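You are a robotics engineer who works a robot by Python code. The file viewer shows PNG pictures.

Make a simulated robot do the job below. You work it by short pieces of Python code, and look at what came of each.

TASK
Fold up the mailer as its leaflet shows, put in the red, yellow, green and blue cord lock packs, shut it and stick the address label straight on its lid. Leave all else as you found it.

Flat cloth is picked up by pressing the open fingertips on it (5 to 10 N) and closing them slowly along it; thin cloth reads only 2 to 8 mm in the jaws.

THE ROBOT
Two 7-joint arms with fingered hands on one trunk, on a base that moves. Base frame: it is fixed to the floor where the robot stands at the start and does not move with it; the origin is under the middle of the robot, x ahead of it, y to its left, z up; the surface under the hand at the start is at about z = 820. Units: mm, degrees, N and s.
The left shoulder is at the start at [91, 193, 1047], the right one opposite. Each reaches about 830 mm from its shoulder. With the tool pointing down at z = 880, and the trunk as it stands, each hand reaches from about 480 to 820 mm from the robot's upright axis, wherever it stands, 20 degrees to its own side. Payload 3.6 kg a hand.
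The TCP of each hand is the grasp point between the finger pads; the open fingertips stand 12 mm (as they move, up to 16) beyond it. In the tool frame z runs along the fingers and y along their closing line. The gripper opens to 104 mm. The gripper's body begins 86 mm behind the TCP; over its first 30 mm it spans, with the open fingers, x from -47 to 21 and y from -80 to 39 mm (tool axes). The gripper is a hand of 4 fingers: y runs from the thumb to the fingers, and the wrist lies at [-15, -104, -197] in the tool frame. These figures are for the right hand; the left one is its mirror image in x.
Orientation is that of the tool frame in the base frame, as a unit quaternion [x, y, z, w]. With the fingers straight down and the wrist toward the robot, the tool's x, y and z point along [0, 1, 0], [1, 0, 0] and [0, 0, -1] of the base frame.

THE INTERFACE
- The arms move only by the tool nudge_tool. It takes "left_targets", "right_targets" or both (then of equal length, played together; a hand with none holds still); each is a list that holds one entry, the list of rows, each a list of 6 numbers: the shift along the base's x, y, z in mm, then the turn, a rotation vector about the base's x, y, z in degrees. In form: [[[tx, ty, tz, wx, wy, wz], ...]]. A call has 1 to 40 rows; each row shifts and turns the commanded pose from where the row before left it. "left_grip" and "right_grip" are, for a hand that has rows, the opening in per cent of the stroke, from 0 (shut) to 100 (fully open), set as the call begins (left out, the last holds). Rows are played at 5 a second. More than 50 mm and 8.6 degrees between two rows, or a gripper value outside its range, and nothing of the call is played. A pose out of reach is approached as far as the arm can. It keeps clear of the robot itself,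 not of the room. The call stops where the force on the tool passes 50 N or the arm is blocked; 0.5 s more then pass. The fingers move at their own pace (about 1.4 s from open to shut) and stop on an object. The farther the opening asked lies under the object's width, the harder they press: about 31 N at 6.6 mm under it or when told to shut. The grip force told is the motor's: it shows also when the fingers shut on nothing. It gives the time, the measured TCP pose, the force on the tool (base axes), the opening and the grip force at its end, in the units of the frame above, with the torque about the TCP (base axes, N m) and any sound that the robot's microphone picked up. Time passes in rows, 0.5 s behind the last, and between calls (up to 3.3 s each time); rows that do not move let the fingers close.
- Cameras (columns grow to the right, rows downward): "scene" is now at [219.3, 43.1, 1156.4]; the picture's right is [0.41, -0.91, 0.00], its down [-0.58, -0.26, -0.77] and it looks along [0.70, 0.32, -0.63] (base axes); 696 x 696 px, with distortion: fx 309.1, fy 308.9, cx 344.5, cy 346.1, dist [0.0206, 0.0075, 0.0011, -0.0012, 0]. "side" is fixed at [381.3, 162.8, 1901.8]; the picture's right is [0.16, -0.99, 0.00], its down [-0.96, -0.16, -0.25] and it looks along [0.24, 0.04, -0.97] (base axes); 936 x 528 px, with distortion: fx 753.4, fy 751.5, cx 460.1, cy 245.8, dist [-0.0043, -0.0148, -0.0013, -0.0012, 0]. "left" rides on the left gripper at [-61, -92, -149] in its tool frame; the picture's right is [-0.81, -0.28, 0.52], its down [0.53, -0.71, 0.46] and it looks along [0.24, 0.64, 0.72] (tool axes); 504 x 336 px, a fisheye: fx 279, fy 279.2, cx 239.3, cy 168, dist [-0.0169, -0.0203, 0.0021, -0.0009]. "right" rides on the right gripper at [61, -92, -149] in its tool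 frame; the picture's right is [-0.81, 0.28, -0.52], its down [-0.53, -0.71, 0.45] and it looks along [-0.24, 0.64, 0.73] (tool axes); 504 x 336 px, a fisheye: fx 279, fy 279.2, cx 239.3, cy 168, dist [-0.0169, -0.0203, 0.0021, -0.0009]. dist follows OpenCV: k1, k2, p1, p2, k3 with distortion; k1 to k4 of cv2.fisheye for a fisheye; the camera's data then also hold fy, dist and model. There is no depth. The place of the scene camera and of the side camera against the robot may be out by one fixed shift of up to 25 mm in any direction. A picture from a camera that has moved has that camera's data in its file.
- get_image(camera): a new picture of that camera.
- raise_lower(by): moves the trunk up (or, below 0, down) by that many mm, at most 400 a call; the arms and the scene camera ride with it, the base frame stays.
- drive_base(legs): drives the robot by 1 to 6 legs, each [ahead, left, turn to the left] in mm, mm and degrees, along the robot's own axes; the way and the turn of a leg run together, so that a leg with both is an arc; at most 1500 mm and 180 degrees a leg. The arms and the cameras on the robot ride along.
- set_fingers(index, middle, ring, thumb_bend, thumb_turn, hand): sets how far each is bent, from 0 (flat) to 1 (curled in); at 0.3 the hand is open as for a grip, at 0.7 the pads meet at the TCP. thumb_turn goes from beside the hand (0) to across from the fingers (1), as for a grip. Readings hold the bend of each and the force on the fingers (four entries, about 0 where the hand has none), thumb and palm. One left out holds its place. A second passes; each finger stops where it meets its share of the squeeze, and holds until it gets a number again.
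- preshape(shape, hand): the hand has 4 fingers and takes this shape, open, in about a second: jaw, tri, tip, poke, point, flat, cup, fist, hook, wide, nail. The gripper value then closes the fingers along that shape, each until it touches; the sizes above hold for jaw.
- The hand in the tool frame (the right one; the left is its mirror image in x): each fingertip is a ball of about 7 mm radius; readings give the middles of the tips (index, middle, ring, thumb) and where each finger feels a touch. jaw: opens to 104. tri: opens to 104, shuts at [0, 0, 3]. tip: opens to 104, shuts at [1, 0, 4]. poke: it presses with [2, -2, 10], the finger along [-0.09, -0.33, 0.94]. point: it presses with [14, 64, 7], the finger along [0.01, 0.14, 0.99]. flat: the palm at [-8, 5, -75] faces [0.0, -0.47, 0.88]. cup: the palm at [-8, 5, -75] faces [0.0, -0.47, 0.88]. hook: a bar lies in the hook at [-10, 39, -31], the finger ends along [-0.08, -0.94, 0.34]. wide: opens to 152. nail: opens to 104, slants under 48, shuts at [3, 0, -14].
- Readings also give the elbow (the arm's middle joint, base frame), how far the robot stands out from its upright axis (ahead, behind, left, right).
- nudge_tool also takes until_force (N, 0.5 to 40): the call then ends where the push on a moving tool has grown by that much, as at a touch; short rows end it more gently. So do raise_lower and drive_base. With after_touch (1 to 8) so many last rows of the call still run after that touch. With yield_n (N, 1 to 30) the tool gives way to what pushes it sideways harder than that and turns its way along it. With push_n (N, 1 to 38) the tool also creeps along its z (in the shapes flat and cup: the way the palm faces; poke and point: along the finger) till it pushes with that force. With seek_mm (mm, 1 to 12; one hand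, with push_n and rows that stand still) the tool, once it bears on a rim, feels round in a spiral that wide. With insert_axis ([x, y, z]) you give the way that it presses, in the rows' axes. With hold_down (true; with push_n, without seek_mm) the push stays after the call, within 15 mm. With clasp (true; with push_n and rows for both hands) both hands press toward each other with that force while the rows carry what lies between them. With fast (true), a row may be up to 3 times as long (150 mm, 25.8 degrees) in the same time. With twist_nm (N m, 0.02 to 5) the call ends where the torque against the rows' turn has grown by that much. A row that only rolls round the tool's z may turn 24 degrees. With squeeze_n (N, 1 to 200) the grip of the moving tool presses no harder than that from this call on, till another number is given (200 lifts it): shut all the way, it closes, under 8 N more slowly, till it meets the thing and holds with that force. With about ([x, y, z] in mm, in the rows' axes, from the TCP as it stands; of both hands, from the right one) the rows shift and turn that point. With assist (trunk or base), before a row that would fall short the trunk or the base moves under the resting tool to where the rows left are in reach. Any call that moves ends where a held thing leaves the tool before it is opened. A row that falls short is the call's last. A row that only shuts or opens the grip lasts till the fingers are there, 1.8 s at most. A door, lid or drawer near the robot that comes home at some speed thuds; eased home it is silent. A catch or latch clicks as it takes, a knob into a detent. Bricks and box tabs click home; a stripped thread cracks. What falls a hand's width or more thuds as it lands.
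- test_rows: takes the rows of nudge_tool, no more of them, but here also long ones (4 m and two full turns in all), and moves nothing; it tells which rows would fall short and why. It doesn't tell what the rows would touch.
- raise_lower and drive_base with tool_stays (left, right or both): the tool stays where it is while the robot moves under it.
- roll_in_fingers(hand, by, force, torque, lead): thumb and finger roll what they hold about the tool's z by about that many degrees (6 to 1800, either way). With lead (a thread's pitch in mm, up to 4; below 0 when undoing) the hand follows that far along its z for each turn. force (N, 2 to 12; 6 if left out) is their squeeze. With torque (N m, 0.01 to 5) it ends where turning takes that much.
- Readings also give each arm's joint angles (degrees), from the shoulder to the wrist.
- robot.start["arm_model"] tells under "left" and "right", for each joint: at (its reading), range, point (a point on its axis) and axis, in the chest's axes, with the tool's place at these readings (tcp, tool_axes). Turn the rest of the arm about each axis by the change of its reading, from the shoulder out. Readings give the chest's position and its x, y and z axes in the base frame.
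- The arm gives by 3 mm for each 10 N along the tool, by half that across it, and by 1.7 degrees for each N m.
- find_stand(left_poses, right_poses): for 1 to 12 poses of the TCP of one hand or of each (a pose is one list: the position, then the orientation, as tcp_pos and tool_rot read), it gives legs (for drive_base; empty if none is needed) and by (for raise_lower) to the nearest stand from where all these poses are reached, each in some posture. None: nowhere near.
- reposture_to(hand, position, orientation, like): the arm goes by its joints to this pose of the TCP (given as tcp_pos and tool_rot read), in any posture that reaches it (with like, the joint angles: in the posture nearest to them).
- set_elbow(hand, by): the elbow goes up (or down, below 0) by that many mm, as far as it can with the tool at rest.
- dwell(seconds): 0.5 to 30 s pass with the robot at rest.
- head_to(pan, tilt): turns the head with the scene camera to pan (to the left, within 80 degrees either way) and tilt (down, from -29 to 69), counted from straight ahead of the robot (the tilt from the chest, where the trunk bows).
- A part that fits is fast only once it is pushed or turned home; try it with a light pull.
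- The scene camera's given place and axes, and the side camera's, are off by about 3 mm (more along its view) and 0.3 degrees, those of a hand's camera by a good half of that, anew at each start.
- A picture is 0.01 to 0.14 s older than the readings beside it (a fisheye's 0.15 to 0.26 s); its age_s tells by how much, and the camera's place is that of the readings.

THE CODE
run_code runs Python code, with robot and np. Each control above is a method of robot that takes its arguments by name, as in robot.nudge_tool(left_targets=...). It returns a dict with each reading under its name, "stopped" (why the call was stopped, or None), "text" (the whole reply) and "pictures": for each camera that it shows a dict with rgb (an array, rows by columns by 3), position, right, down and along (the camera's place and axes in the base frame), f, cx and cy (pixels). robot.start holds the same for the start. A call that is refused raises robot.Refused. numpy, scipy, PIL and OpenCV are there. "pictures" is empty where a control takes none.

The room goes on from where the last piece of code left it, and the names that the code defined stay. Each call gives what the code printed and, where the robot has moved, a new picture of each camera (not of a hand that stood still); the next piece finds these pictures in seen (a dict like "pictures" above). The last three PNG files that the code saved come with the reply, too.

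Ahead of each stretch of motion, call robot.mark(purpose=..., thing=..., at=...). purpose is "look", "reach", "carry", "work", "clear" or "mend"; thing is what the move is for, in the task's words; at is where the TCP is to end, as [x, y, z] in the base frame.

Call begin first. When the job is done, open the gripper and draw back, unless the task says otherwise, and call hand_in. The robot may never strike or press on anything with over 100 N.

Request:
begin()

```text
The code runs in /workdir/runs/start0.
time_s: 0.0
left_tcp_pos: [318.2, 387.3, 1107.1]
left_tool_rot: [0.707, 0.707, 0.0, 0.0]
left_contact_force: [0.5, -0.4, -0.8]
left_ft_torque: [0.04, -0.06, -0.04]
left_gripper_width: 103.8
left_finger_force: 0.1
left_shape: jaw
left_bend: [0.3, 0.3, 0.3, 0.3, 0.97]
left_finger forces: [0.0, 0.0, 0.0, 0.0, 0.0, 0.0]
left_fingertips: [[-6.2, 58.1, 3.3], [11.0, 59.2, 4.3], [27.8, 60.1, 0.3], [-0.1, -58.5, 2.1]]
left_joint angles: [22.4, 87.5, 78.2, 119.1, 103.0, -115.2, 29.6]
left_elbow: [97.2, 506.7, 1061.5]
right_tcp_pos: [521.6, -28.8, 1100.6]
right_tool_rot: [0.707, 0.707, 0.0, 0.001]
right_contact_force: [-1.2, 0.5, 1.1]
right_ft_torque: [0.0, 0.0, -0.03]
right_gripper_width: 103.8
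right_finger_force: 0.0
right_shape: jaw
right_bend: [0.3, 0.3, 0.3, 0.3, 0.97]
right_finger forces: [0.0, 0.0, 0.0, 0.1, 0.0, 0.0]
right_fingertips: [[6.7, 57.6, 3.0], [-10.6, 59.5, 4.6], [-27.9, 59.5, 0.0], [-0.3, -59.8, 2.1]]
right_joint angles: [140.5, 21.2, -60.2, 98.3, -108.8, 112.9, -112.2]
right_elbow: [379.8, -284.0, 1135.7]
trunk travel left (down, up): [-275.0, 261.0]
robot x, y, heading: [-0.9, -0.7, -0.1]
stands out: [597.0, 288.0, 569.0, 353.0]
chest position: [75.1, 0.2, 1058.7]
chest axes: [[0.8142, 0.0, -0.5806], [0.0, 1.0, 0.0], [0.5806, 0.0, 0.8142]]
head pan, tilt: [24.3, 39.3]
at 0 s; pictures: scene, right, left, side
```

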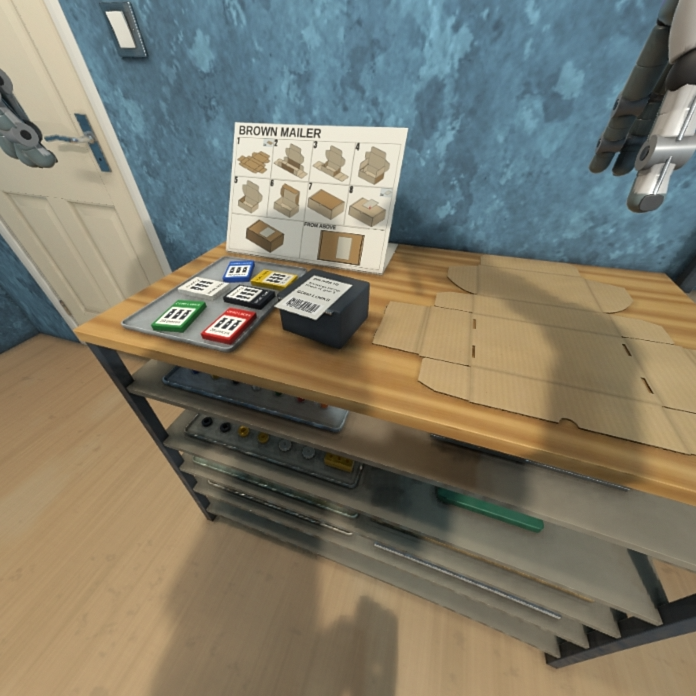

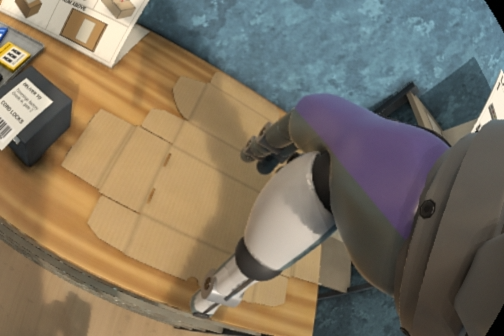

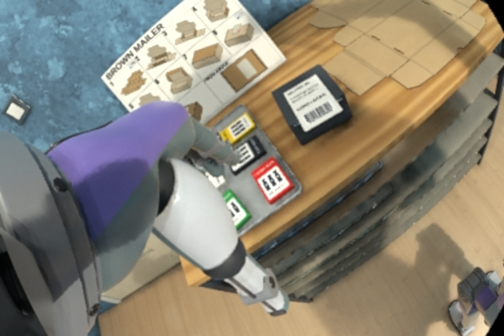

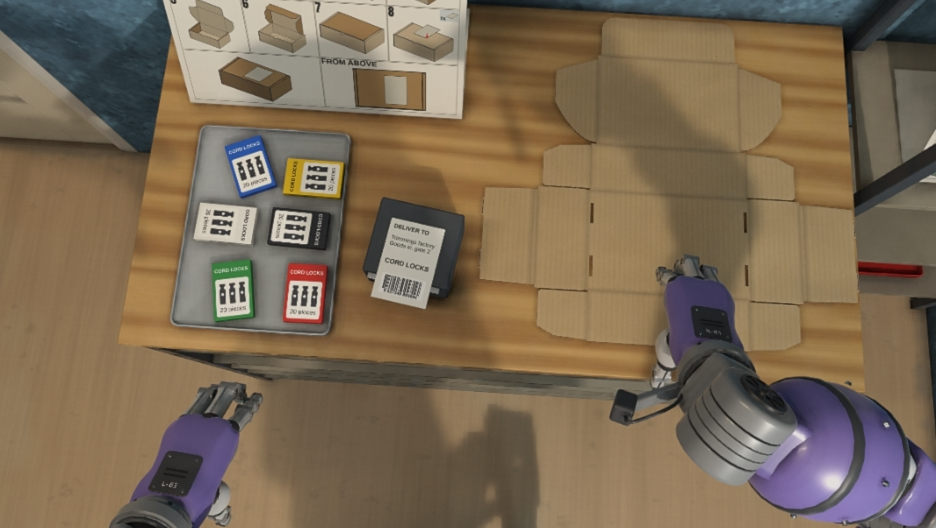

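```python
from PIL import Image
import cv2, json, os
P=robot.start['pictures']
print(robot.start.keys())
for k,v in P.items():
    print(k,{a:(b if a!='rgb' else b.shape) for a,b in v.items()})
def crop(img,box,s,name):
    im=Image.fromarray(img).crop(box)
    im=im.resize((int(im.width*s),int(im.height*s)),Image.LANCZOS); im.save(name)
crop(P['scene']['rgb'],(215,110,420,290),6,'a.png')
crop(P['side']['rgb'],(150,0,480,130),4,'b.png')
crop(P['side']['rgb'],(470,0,880,370),3,'c.png')
print(robot.start['arm_model'])
```

```text
dict_keys(['stopped', 'text', 'time_s', 'left_tcp_pos', 'left_tool_rot', 'left_contact_force', 'left_ft_torque', 'left_gripper_width', 'left_finger_force', 'left_shape', 'left_bend', 'left_finger forces', 'left_fingertips', 'left_joint angles', 'left_elbow', 'right_tcp_pos', 'right_tool_rot', 'right_contact_force', 'right_ft_torque', 'right_gripper_width', 'right_finger_force', 'right_shape', 'right_bend', 'right_finger forces', 'right_fingertips', 'right_joint angles', 'right_elbow', 'trunk travel left (down, up)', 'robot x, y, heading', 'stands out', 'chest position', 'chest axes', 'head pan, tilt', 'pictures', 'arm_model'])
scene {'position': array([ 219.3,   43.1, 1156.4]), 'right': array([ 0.4118, -0.9113,  0.    ]), 'down': array([-0.5776, -0.261 , -0.7735]), 'along': array([ 0.7048,  0.3185, -0.6339]), 'f': 309.1, 'cx': 344.5, 'cy': 346.1, 'fy': 308.9, 'dist': array([ 0.0206,  0.0075,  0.0011, -0.0012,  0.    ]), 'model': 'radial', 'age_s': 0.05, 'rgb': (696, 696, 3)}
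right {'position': array([ 429.1,   32.3, 1250. ]), 'right': array([ 0.2746, -0.811 ,  0.5166]), 'down': array([-0.7129, -0.5322, -0.4566]), 'along': array([ 0.6453, -0.2428, -0.7243]), 'f': 279.0, 'cx': 239.3, 'cy': 168.0, 'fy': 279.2, 'dist': array([-0.0169, -0.0203,  0.0021, -0.0009]), 'model': 'fisheye', 'age_s': 0.194, 'rgb': (336, 504, 3)}
left {'position': array([ 225.1,  325.7, 1258.7]), 'right': array([-0.2752, -0.8107, -0.5167]), 'down': array([-0.714 ,  0.5323, -0.4548]), 'along': array([ 0.6438,  0.2437, -0.7253]), 'f': 279.0, 'cx': 239.3, 'cy': 168.0, 'fy': 279.2, 'dist': array([-0.0169, -0.0203,  0.0021, -0.0009]), 'model': 'fisheye', 'age_s': 0.245, 'rgb': (336, 504, 3)}
side {'position': array([ 381.3,  162.8, 1901.8]), 'right': array([ 0.1624, -0.9867,  0.    ]), 'down': array([-0.9563, -0.1574, -0.2466]), 'along': array([ 0.2433,  0.04  , -0.9691]), 'f': 753.4, 'cx': 460.1, 'cy': 245.8, 'fy': 751.5, 'dist': array([-0.0043, -0.0148, -0.0013, -0.0012,  0.    ]), 'model': 'radial', 'age_s': 0.081, 'rgb': (528, 936, 3)}
{'left': {'at': [22.39, 87.46, 78.21, 119.05, 103.0, -115.17, 29.59], 'range': [[-66.0, 170.0], [-23.0, 147.0], [-147.0, 147.0], [2.0, 144.0], [-164.0, 164.0], [-115.0, 115.0], [-172.0, 172.0]], 'point': [[20.0, 124.6, 0.0], [20.0, 192.6, 0.0], [21.6, 286.1, -3.8], [19.9, 505.6, 15.8], [2.2, 490.4, 109.6], [-30.9, 402.9, 281.7], [21.6, 402.9, 265.1]], 'axis': [[0.0, -1.0, 0.0], [0.9246, 0.0, 0.3809], [-0.0169, -0.999, 0.041], [0.9828, -0.0091, 0.1842], [0.1688, 0.4472, -0.8784], [-0.1485, -0.8694, -0.4712], [-0.9537, -0.0001, 0.3009]], 'slides': [False, False, False, False, False, False, False], 'tcp': [168.7, 387.9, 181.7], 'tool_axes': [[0.0, 1.0, 0.0003], [0.8142, -0.0001, 0.5806], [0.5806, 0.0003, -0.8142]]}, 'right': {'at': [140.45, 21.22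, -60.24, 98.28, -108.84, 112.87, -112.23], 'range': [[-66.0, 170.0], [-23.0, 147.0], [-147.0, 147.0], [2.0, 144.0], [-164.0, 164.0], [-115.0, 115.0], [-172.0, 172.0]], 'point': [[20.0, -124.6, 0.0], [20.0, -192.6, 0.0], [75.6, -226.5, 67.3], [199.9, -281.9, 240.6], [191.7, -210.4, 305.0], [139.5, -43.3, 392.9], [192.0, -43.3, 376.4]], 'axis': [[0.0, -1.0, 0.0], [0.7711, 0.0, -0.6367], [0.5935, -0.362, 0.7188], [-0.7838, -0.4627, 0.4142], [-0.2663, 0.8529, 0.449], [-0.2778, 0.3781, -0.8831], [0.9539, 0.0001, -0.3]], 'slides': [False, False, False, False, False, False, False], 'tcp': [339.2, -28.3, 293.2], 'tool_axes': [[-0.0002, 1.0, -0.0002], [0.8137, 0.0003, 0.5813], [0.5813, -0.0001, -0.8137]]}}
at 0 s; pictures: a.png, b.png, c.png
```

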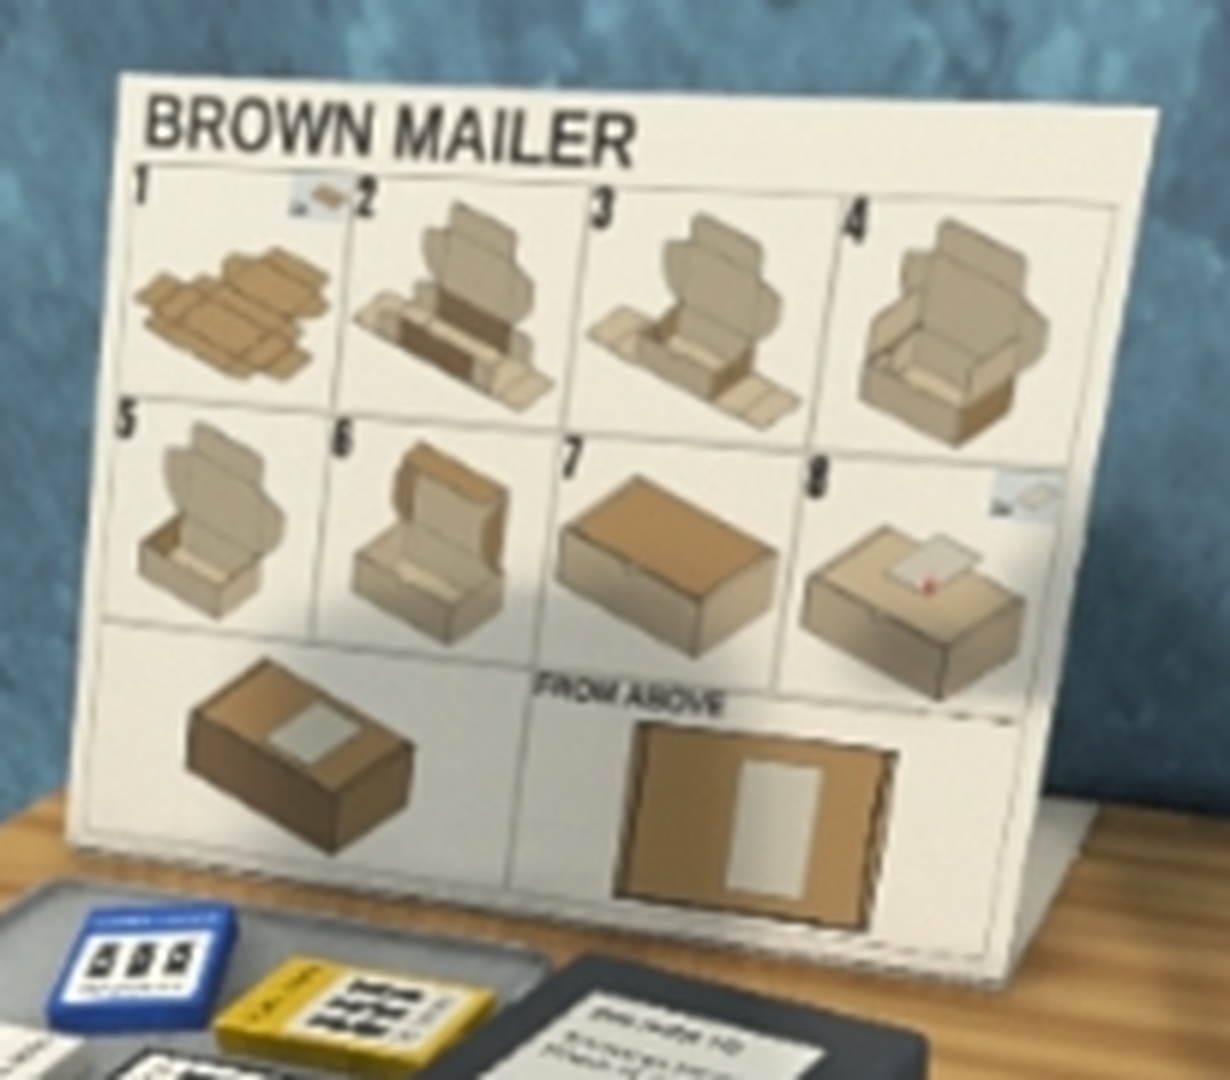

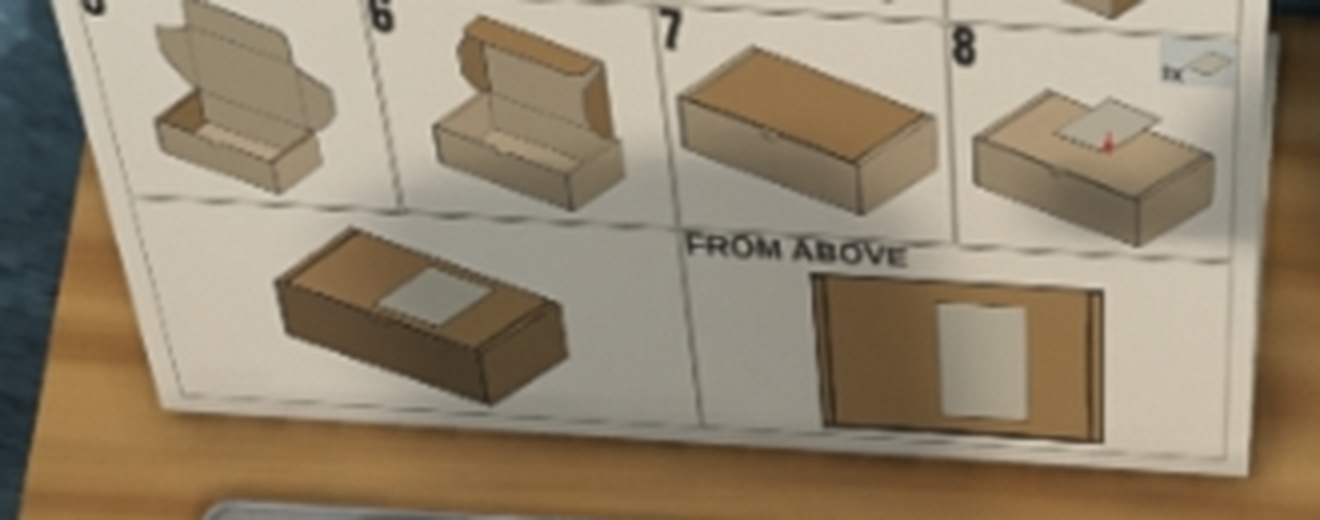

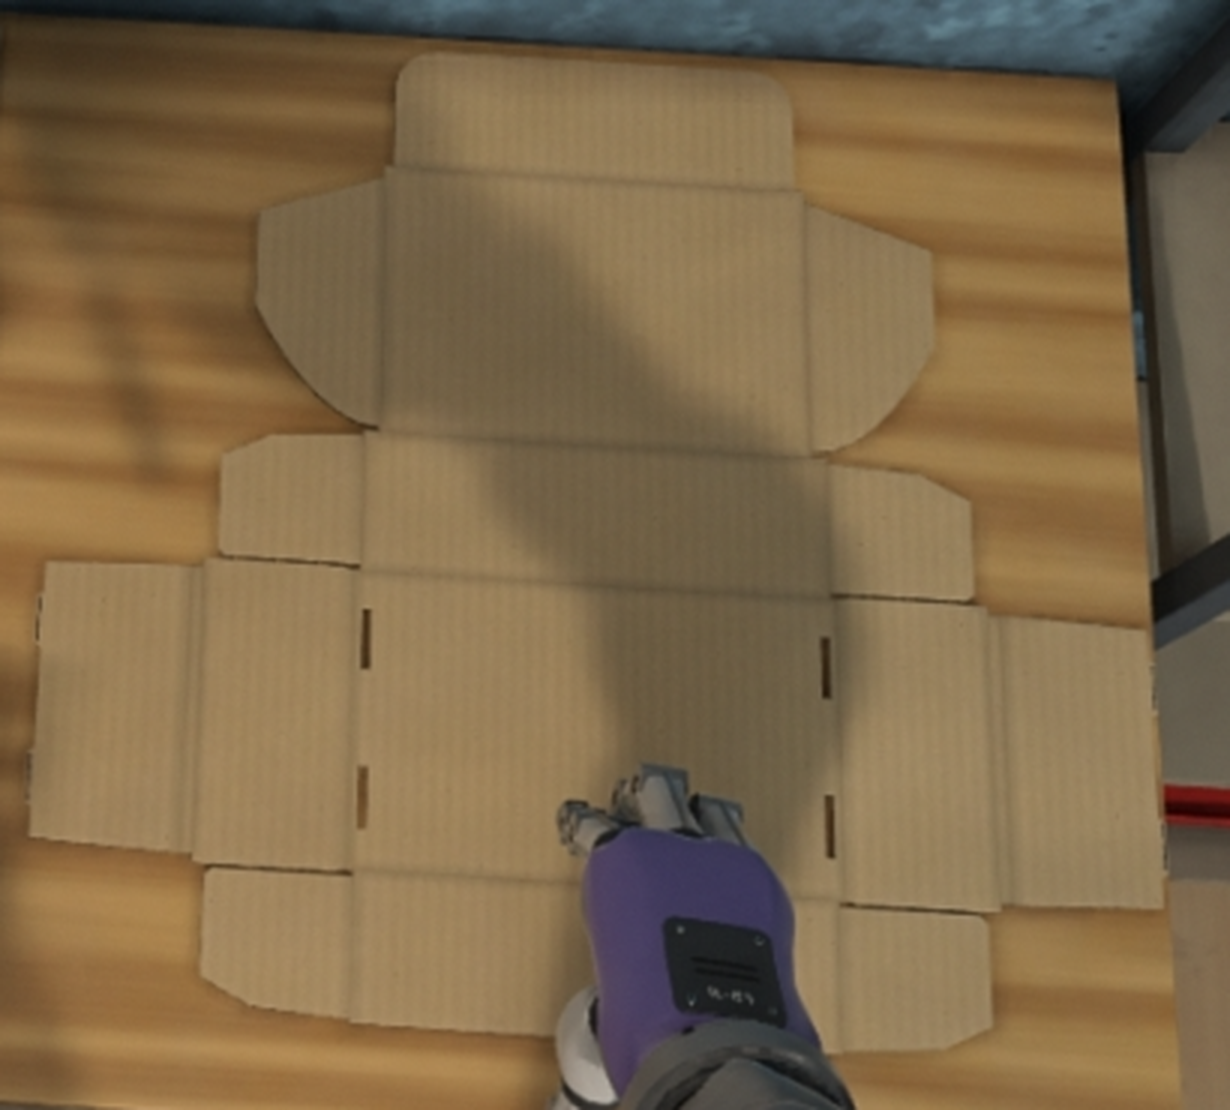

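```python
np.set_printoptions(precision=1,suppress=True,linewidth=160)
def KD(c):
    K=np.array([[c['f'],0,c['cx']],[0,c['fy'],c['cy']],[0,0,1.]]); return K,np.array(c['dist'],float)
def Rc(c): return np.array([c['right'],c['down'],c['along']]).T
def ray(c,uv):
    K,D=KD(c); uv=np.array(uv,float).reshape(-1,1,2)
    n=(cv2.fisheye.undistortPoints(uv,K,D) if c['model']=='fisheye' else cv2.undistortPoints(uv,K,D)).reshape(-1,2)
    d=np.c_[n,np.ones(len(n))]@Rc(c).T
    return d/np.linalg.norm(d,axis=1,keepdims=True)
def onz(c,uv,z):
    d=ray(c,uv); p=np.array(c['position'],float); t=(z-p[2])/d[:,2]
    return p+d*t[:,None]
def proj(c,X):
    X=np.array(X,float).reshape(-1,3); Q=(X-c['position'])@Rc(c); K,D=KD(c)
    if c['model']=='fisheye':
        r=np.hypot(Q[:,0],Q[:,1])+1e-9; th=np.arctan2(r,Q[:,2]); thd=th*(1+D[0]*th**2+D[1]*th**4+D[2]*th**6+D[3]*th**8)
        return np.c_[K[0,0]*thd*Q[:,0]/r+K[0,2],K[1,1]*thd*Q[:,1]/r+K[1,2]]
    return cv2.projectPoints(Q.reshape(-1,1,3),np.zeros(3),np.zeros(3),K,D)[0].reshape(-1,2)
def tri(cs,uvs):
    A=np.zeros((3,3));b=np.zeros(3);L=[]
    for c,uv in zip(cs,uvs):
        d=ray(c,uv)[0];M=np.eye(3)-np.outer(d,d);A+=M;b+=M@c['position'];L.append((M,c['position']))
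    X=np.linalg.solve(A,b); return X,[float(np.linalg.norm(M@(X-p))) for M,p in L]
def ortho(c,z,x0,x1,y0,y1,s,grid=50):
    xs=np.arange(x1,x0,-1/s); ys=np.arange(y1,y0,-1/s)
    YY,XX=np.meshgrid(ys,xs); X=np.c_[XX.ravel(),YY.ravel(),np.full(XX.size,z)]
    uv=proj(c,X).reshape(len(xs),len(ys),2).astype(np.float32)
    im=cv2.remap(c['rgb'],uv[...,0],uv[...,1],cv2.INTER_CUBIC)
    im=np.ascontiguousarray(im)
    if grid:
        for x in range(int(np.ceil(x0/grid))*grid,int(x1),grid):
            r=int((x1-x)*s); cv2.line(im,(0,r),(12,r),(255,0,0),1); cv2.putText(im,str(x),(14,r+4),0,0.4,(255,0,0),1)
            for y in range(int(np.ceil(y0/grid))*grid,int(y1),grid):
                cv2.drawMarker(im,(int((y1-y)*s),r),(255,0,0),0,5,1)
        for y in range(int(np.ceil(y0/grid))*grid,int(y1),grid):
            q=int((y1-y)*s); cv2.putText(im,str(y),(q-12,12),0,0.4,(255,0,0),1)
    return im
Image.fromarray(ortho(P['side'],822,450,1030,-400,250,2)).save('a.png')
Image.fromarray(ortho(P['scene'],822,450,1030,-400,250,2)).save('b.png')
Image.fromarray(ortho(P['right'],822,450,1030,-400,250,2)).save('c.png')
```

```text
at 0 s; pictures: a.png, b.png, c.png
```

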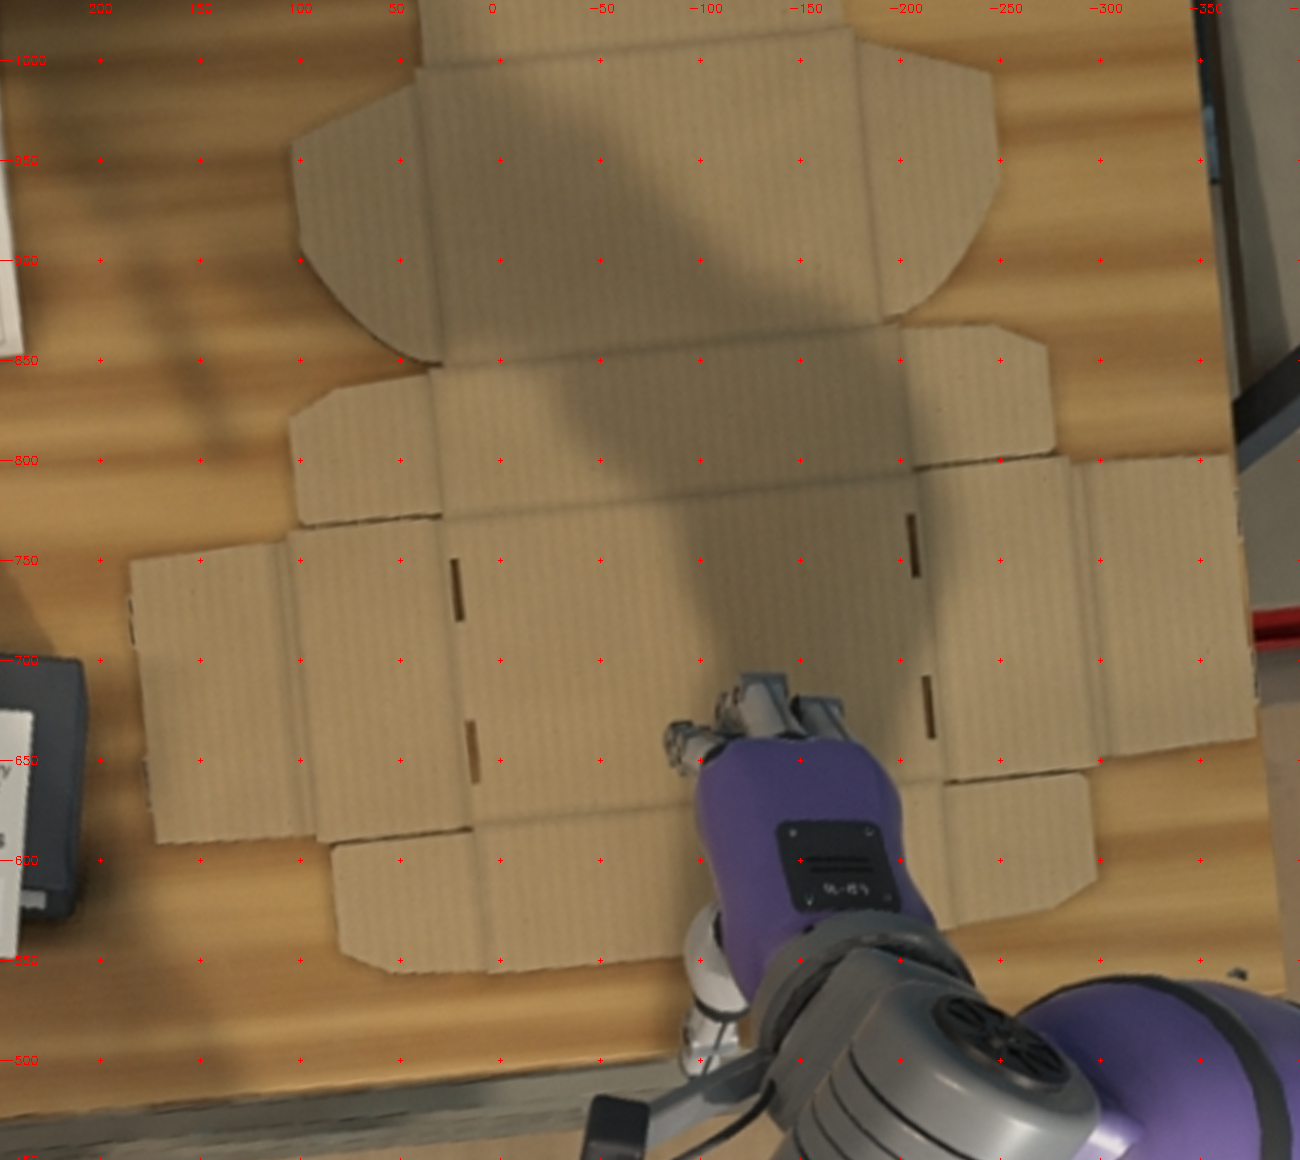

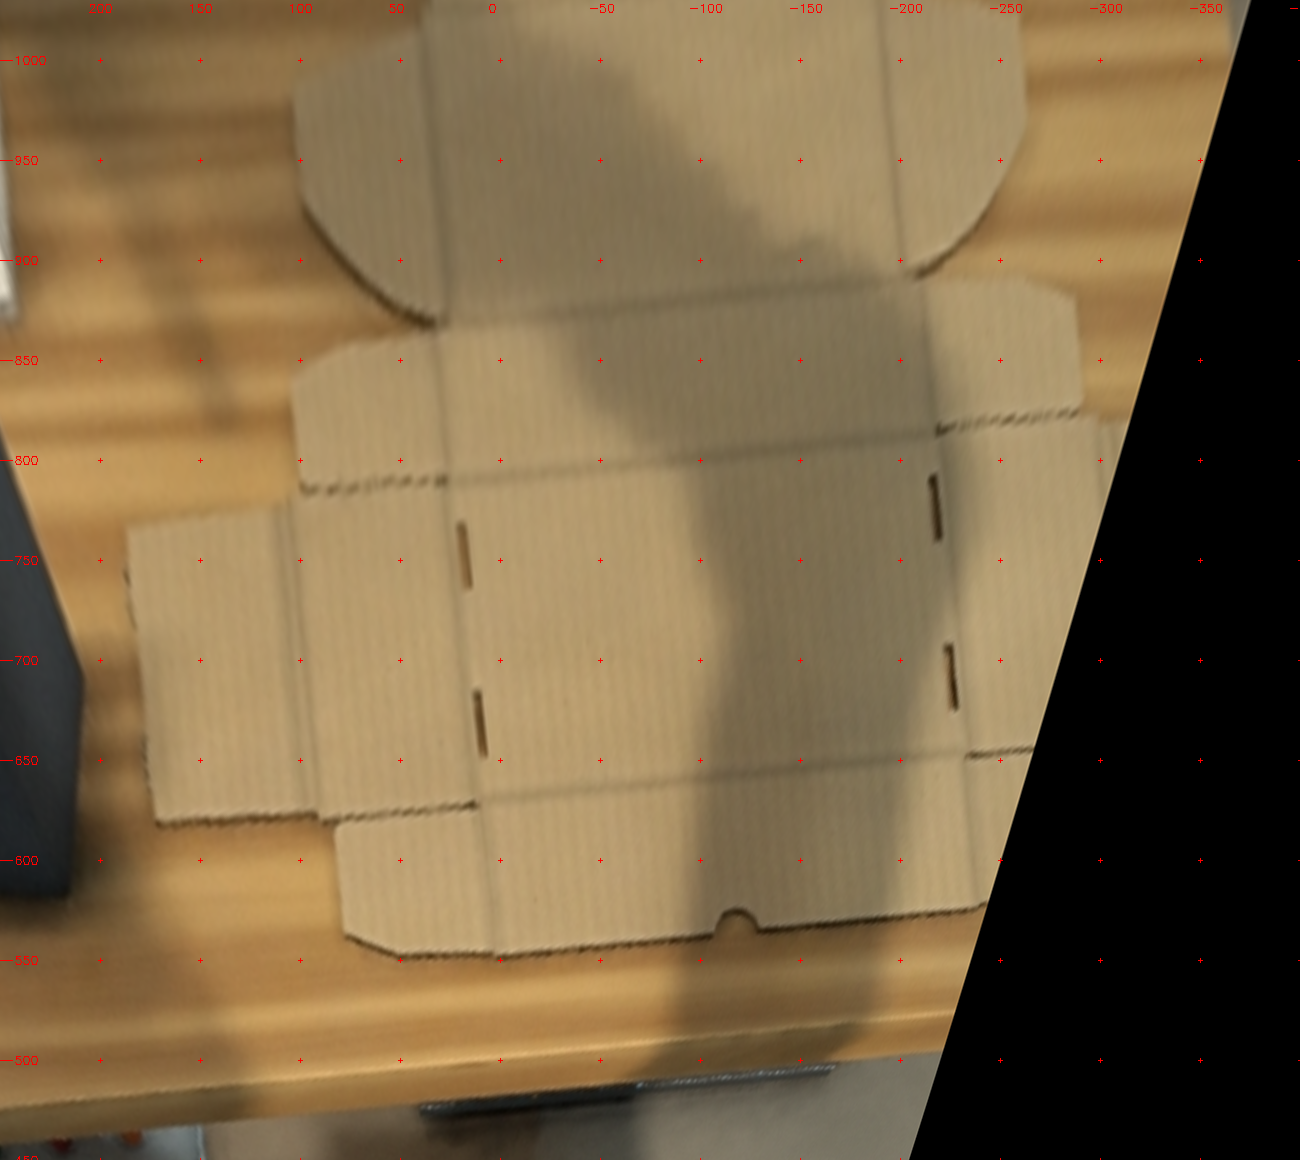

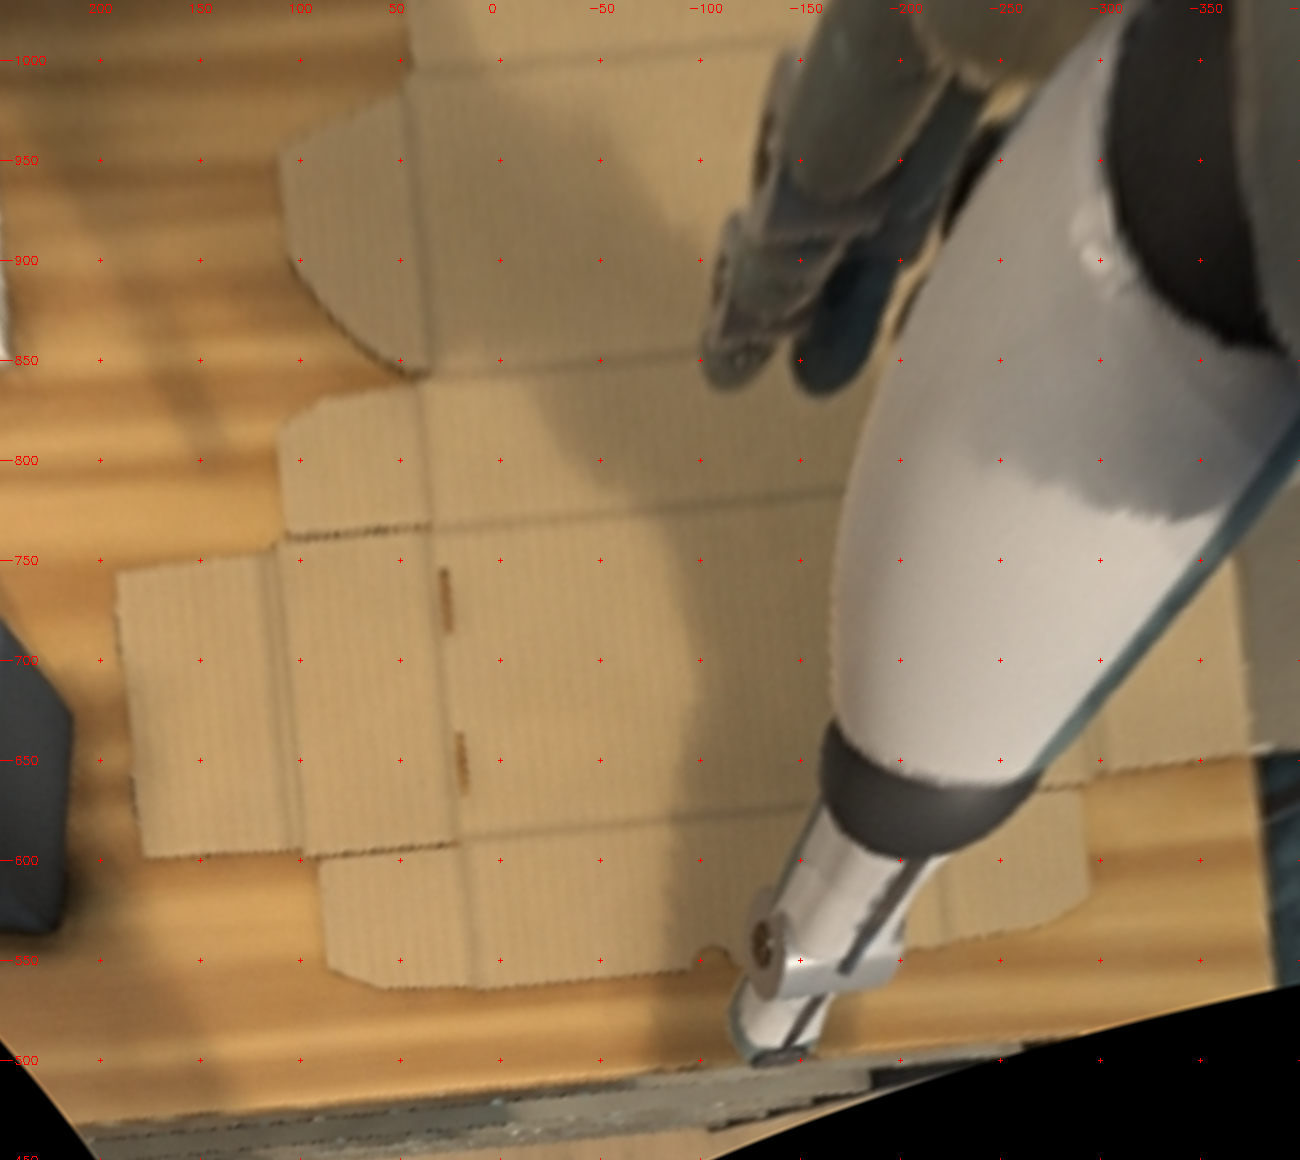

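```python
Image.fromarray(ortho(P['side'],822,400,900,50,680,2)).save('a.png')
Image.fromarray(ortho(P['scene'],822,400,900,50,680,2)).save('b.png')
Image.fromarray(ortho(P['left'],822,400,900,50,680,2)).save('c.png')
```

```text
at 0 s; pictures: a.png, b.png, c.png
```

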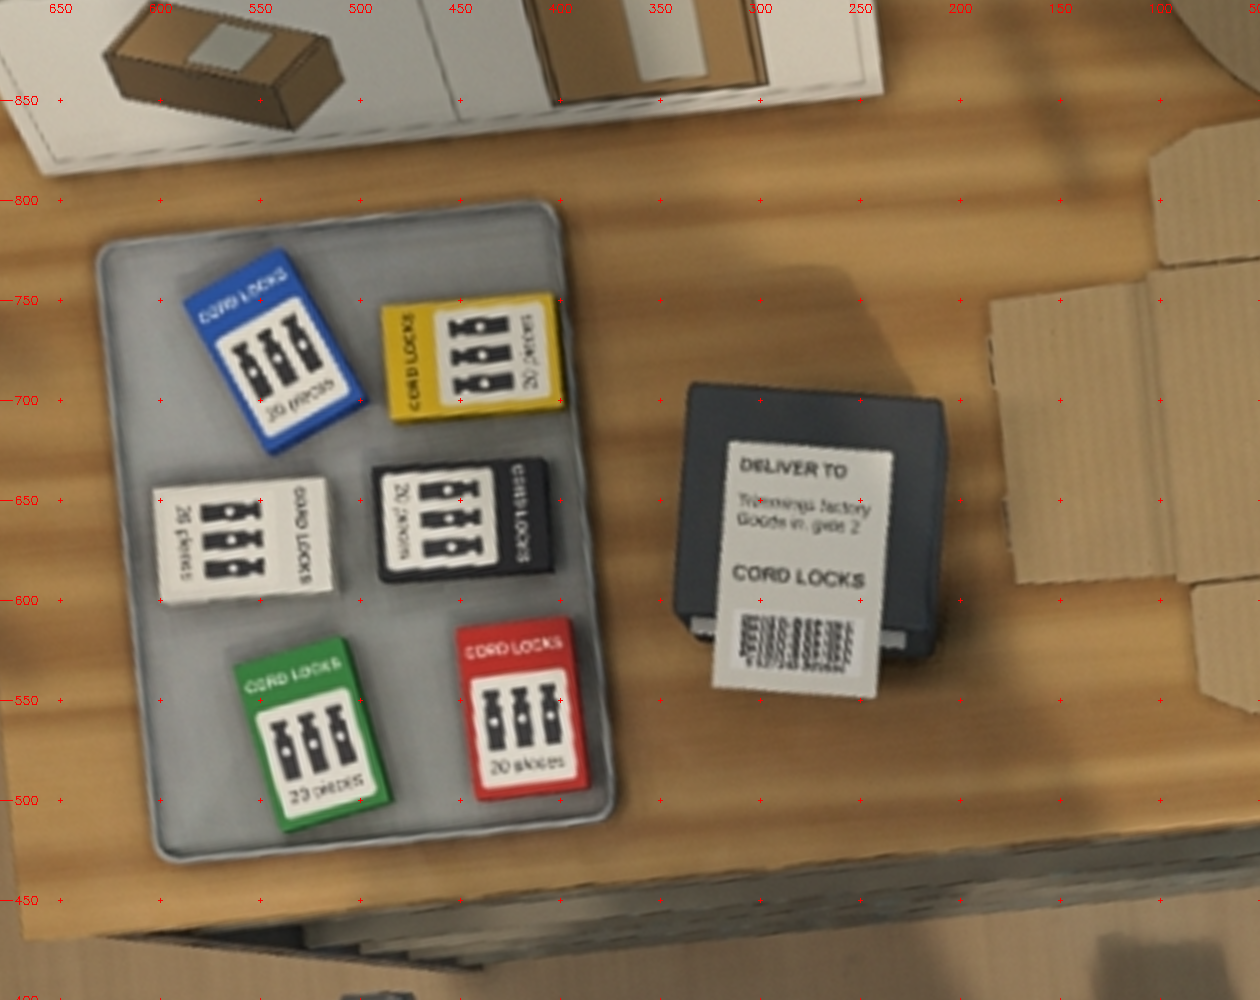

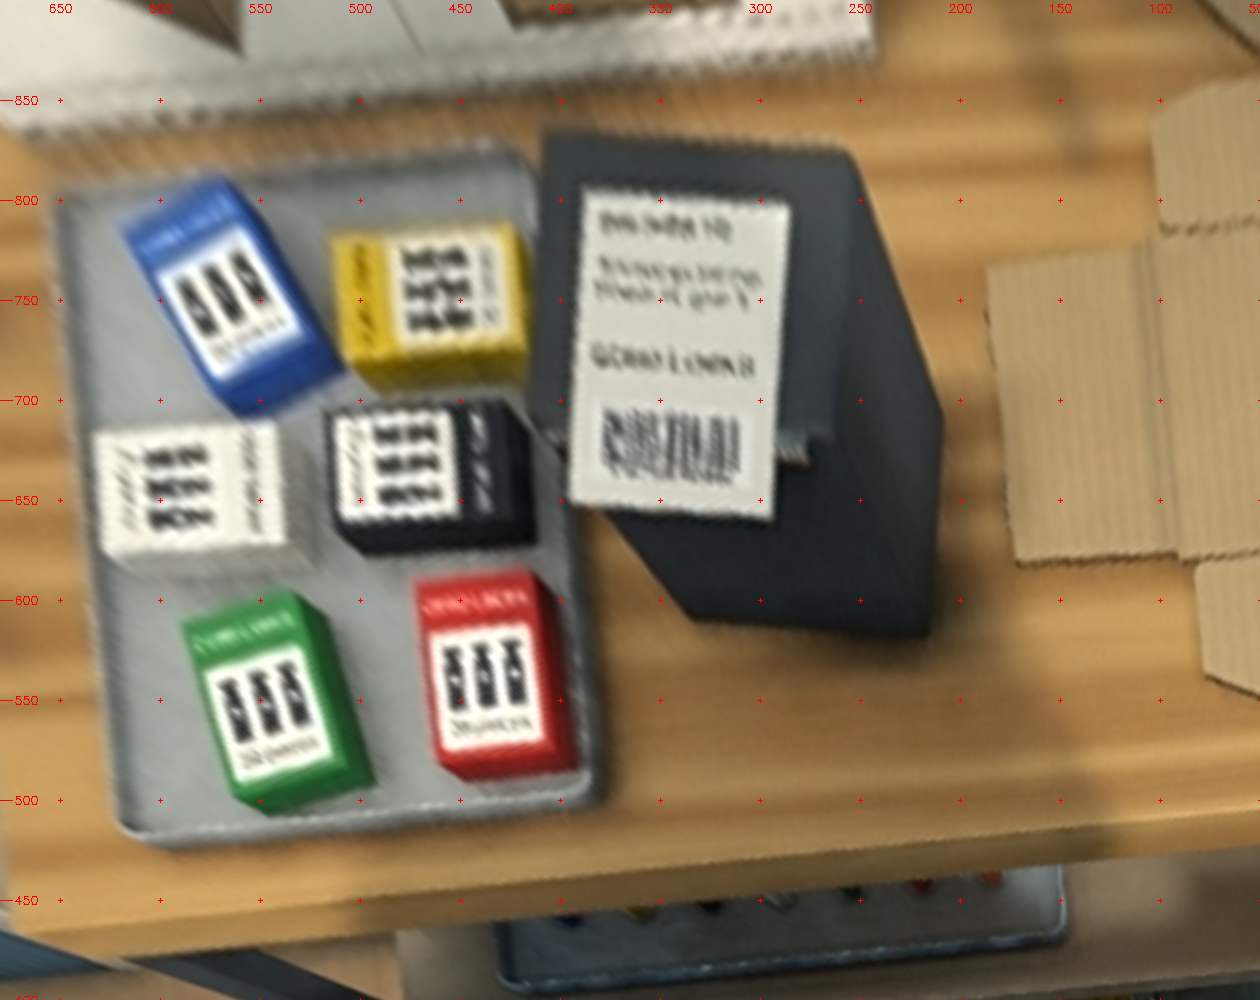

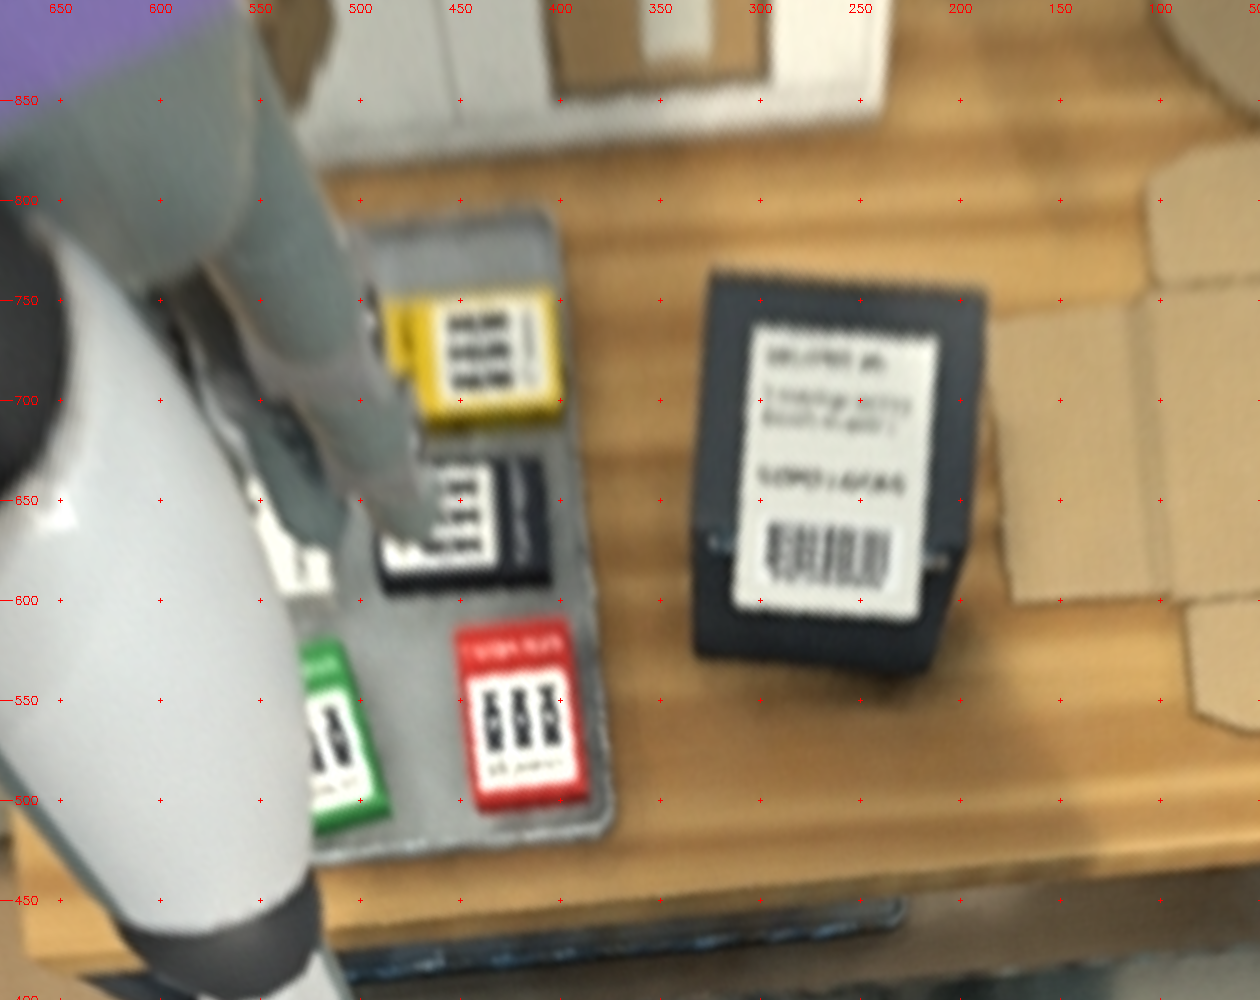

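```python
from scipy.optimize import least_squares
from scipy.spatial.transform import Rotation as Ro
def o1(cam,p): return proj(P[cam],[1030-p[1]/2,250-p[0]/2,822])[0]
def o2(cam,p): return proj(P[cam],[900-p[1]/2,680-p[0]/2,822])[0]
F=[]
def add(name,flat,**kw): F.append((name,flat,kw))
add('LIf',1,side=o1('side',(130,561)),scene=o1('scene',(127,526)),right=o1('right',(117,572)),left=o2('left',(984,322)))
add('LIn',1,side=o1('side',(157,842)),scene=o1('scene',(157,820)),right=o1('right',(144,856)),left=o2('left',(1013,602)))
add('sLf',1,side=o1('side',(458,590)),scene=o1('scene',(465,555)),right=o1('right',(447,600)))
add('sLn',1,side=o1('side',(474,751)),scene=o1('scene',(481,723)),right=o1('right',(463,764)))
add('sRf',1,side=o1('side',(913,545)),scene=o1('scene',(936,507)))
add('sRn',1,side=o1('side',(929,706)),scene=o1('scene',(951,677)))
add('cLf',1,side=o1('side',(442,516)),scene=o1('scene',(448,481)),right=o1('right',(431,526)))
add('cLn',1,side=o1('side',(472,829)),scene=o1('scene',(478,804)),right=o1('right',(458,843)))
add('cRf',1,side=o1('side',(915,468)),scene=o1('scene',(937,429)))
add('cRn',1,side=o1('side',(945,783)),scene=o1('scene',(968,756)))
add('eFL',1,side=o1('side',(340,951)),scene=o1('scene',(345,933)),right=o1('right',(329,967)),left=o2('left',(1196,712)))
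add('eBL',1,side=o1('side',(290,420)),scene=o1('scene',(291,379)),right=o1('right',(278,428)),left=o2('left',(1146,183)))
add('dL',1,side=o1('side',(291,146)),scene=o1('scene',(292,91)),right=o1('right',(279,152)))
add('dL2',1,side=o1('side',(300,245)),scene=o1('scene',(302,199)),right=o1('right',(287,253)))
add('eFR',1,side=o1('side',(1097,880)),right=o1('right',(1089,896)))
add('lab_nl',0,side=o2('side',(712,686)),scene=o2('scene',(568,503)),left=o2('left',(734,607)))
add('lab_nr',0,side=o2('side',(877,697)),scene=o2('scene',(772,519)),left=o2('left',(919,619)))
add('lab_fl',0,side=o2('side',(729,441)),scene=o2('scene',(584,187)),left=o2('left',(753,324)))
add('lab_fr',0,side=o2('side',(893,452)),scene=o2('scene',(790,205)),left=o2('left',(938,337)))
add('red_fl',0,side=o2('side',(456,627)),scene=o2('scene',(414,579)),left=o2('left',(455,628)))
add('red_fr',0,side=o2('side',(571,617)),scene=o2('scene',(533,567)),left=o2('left',(569,619)))
add('leaf_r',0,side=o2('side',(884,93)),scene=o2('scene',(878,55)),left=o2('left',(884,113)))
add('tabcor',0,side=o2('side',(25,938)),scene=o2('scene',(8,927)),left=o2('left',(28,955)))
cams=['side','scene','left','right']
def adj(c,dp,dr):
    c=dict(c); R=Ro.from_rotvec(np.radians(dr)).as_matrix()@Rc(c)
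    c['position']=np.array(c['position'])+dp; c['right'],c['down'],c['along']=R.T; return c
X0=np.array([tri([P[k] for k in f[2]],list(f[2].values()))[0] for f in F])
def res(p,common=False):
    r=[];C={}
    for i,k in enumerate(cams):
        C[k]=adj(P[k],p[6*i:6*i+3],p[6*i+3:6*i+6])
        r+=list(p[6*i:6*i+3]/(12 if i<2 else 1.5))+list(p[6*i+3:6*i+6]/(0.25 if i<2 else 0.15))
    X=p[25:].reshape(-1,3)
    for f,x in zip(F,X):
        for k,uv in f[2].items(): r+=list((proj(C[k],x)[0]-uv)/0.4)
        if f[1]: r.append((x[2]-p[24])/0.3)
    return np.array(r)
s=least_squares(res,np.r_[np.zeros(24),822,X0.ravel()],loss='soft_l1')
print(s.cost); 
np.set_printoptions(precision=2)
print(s.x[:24].reshape(4,6), s.x[24])
for f,x in zip(F,s.x[25:].reshape(-1,3)): print(f[0],x)
```

```text
14.882684668072049
[[-9.81  6.31 -5.96 -0.13 -0.06 -0.06]
 [-6.46  7.16 -5.35  0.11  0.3  -0.03]
 [ 0.37  0.23  1.57  0.04 -0.09  0.03]
 [-0.15 -0.42 -1.17 -0.06  0.17  0.03]] 826.8700698678705
LIf [737.41 188.46 826.86]
LIn [597.95 174.94 826.81]
sLf [723.24  25.92 826.92]
sLn [643.2   18.12 826.89]
sRf [ 745.26 -199.77  826.91]
sRn [ 665.21 -207.58  826.84]
cLf [759.64  33.89 826.86]
cLn [604.5   19.73 826.91]
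cRf [ 783.3  -200.58  826.85]
cRn [ 627.1  -215.66  826.88]
eFL [543.5   84.12 826.79]
eBL [807.27 109.09 826.89]
dL [943.03 108.48 826.91]
dL2 [893.79 104.17 826.86]
eFR [ 578.88 -290.68  826.86]
lab_nl [534.8  315.84 898.09]
lab_nr [529.73 239.44 897.61]
lab_fl [647.75 307.28 900.94]
lab_fr [642.92 231.56 900.05]
red_fl [573.54 448.85 840.31]
red_fr [578.29 393.11 840.49]
leaf_r [840.35 240.61 826.62]
tabcor [422.49 666.   825.94]
at 0 s; pictures: none, as the robot has not moved
```

```python
CAL={k:(s.x[6*i:6*i+3].copy(),s.x[6*i+3:6*i+6].copy()) for i,k in enumerate(cams)}
def avg(cam,n=6):
    L=[robot.get_image(camera=cam)['pictures'][cam] for _ in range(n)]
    c=dict(L[-1]); c['rgb']=np.mean([l['rgb'] for l in L],0).round().astype(np.uint8); return c
A0={k:avg(k) for k in cams}
crop(A0['scene']['rgb'],(570,0,696,230),5,'a.png')
crop(A0['scene']['rgb'],(360,240,696,470),4,'b.png')
crop(A0['scene']['rgb'],(110,240,380,370),5,'c.png')
print(robot.start['text'][:200])
print([m for m in dir(robot) if not m.startswith('_')])
```

```text
time_s: 0.0
left_tcp_pos: [318.2, 387.3, 1107.1]
left_tool_rot: [0.707, 0.707, 0.0, 0.0]
left_contact_force: [0.5, -0.4, -0.8]
left_ft_torque: [0.04, -0.06, -0.04]
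left_gripper_width: 103.8
left_finge
['Refused', 'start']
at 0 s; pictures: a.png, b.png, c.png
```

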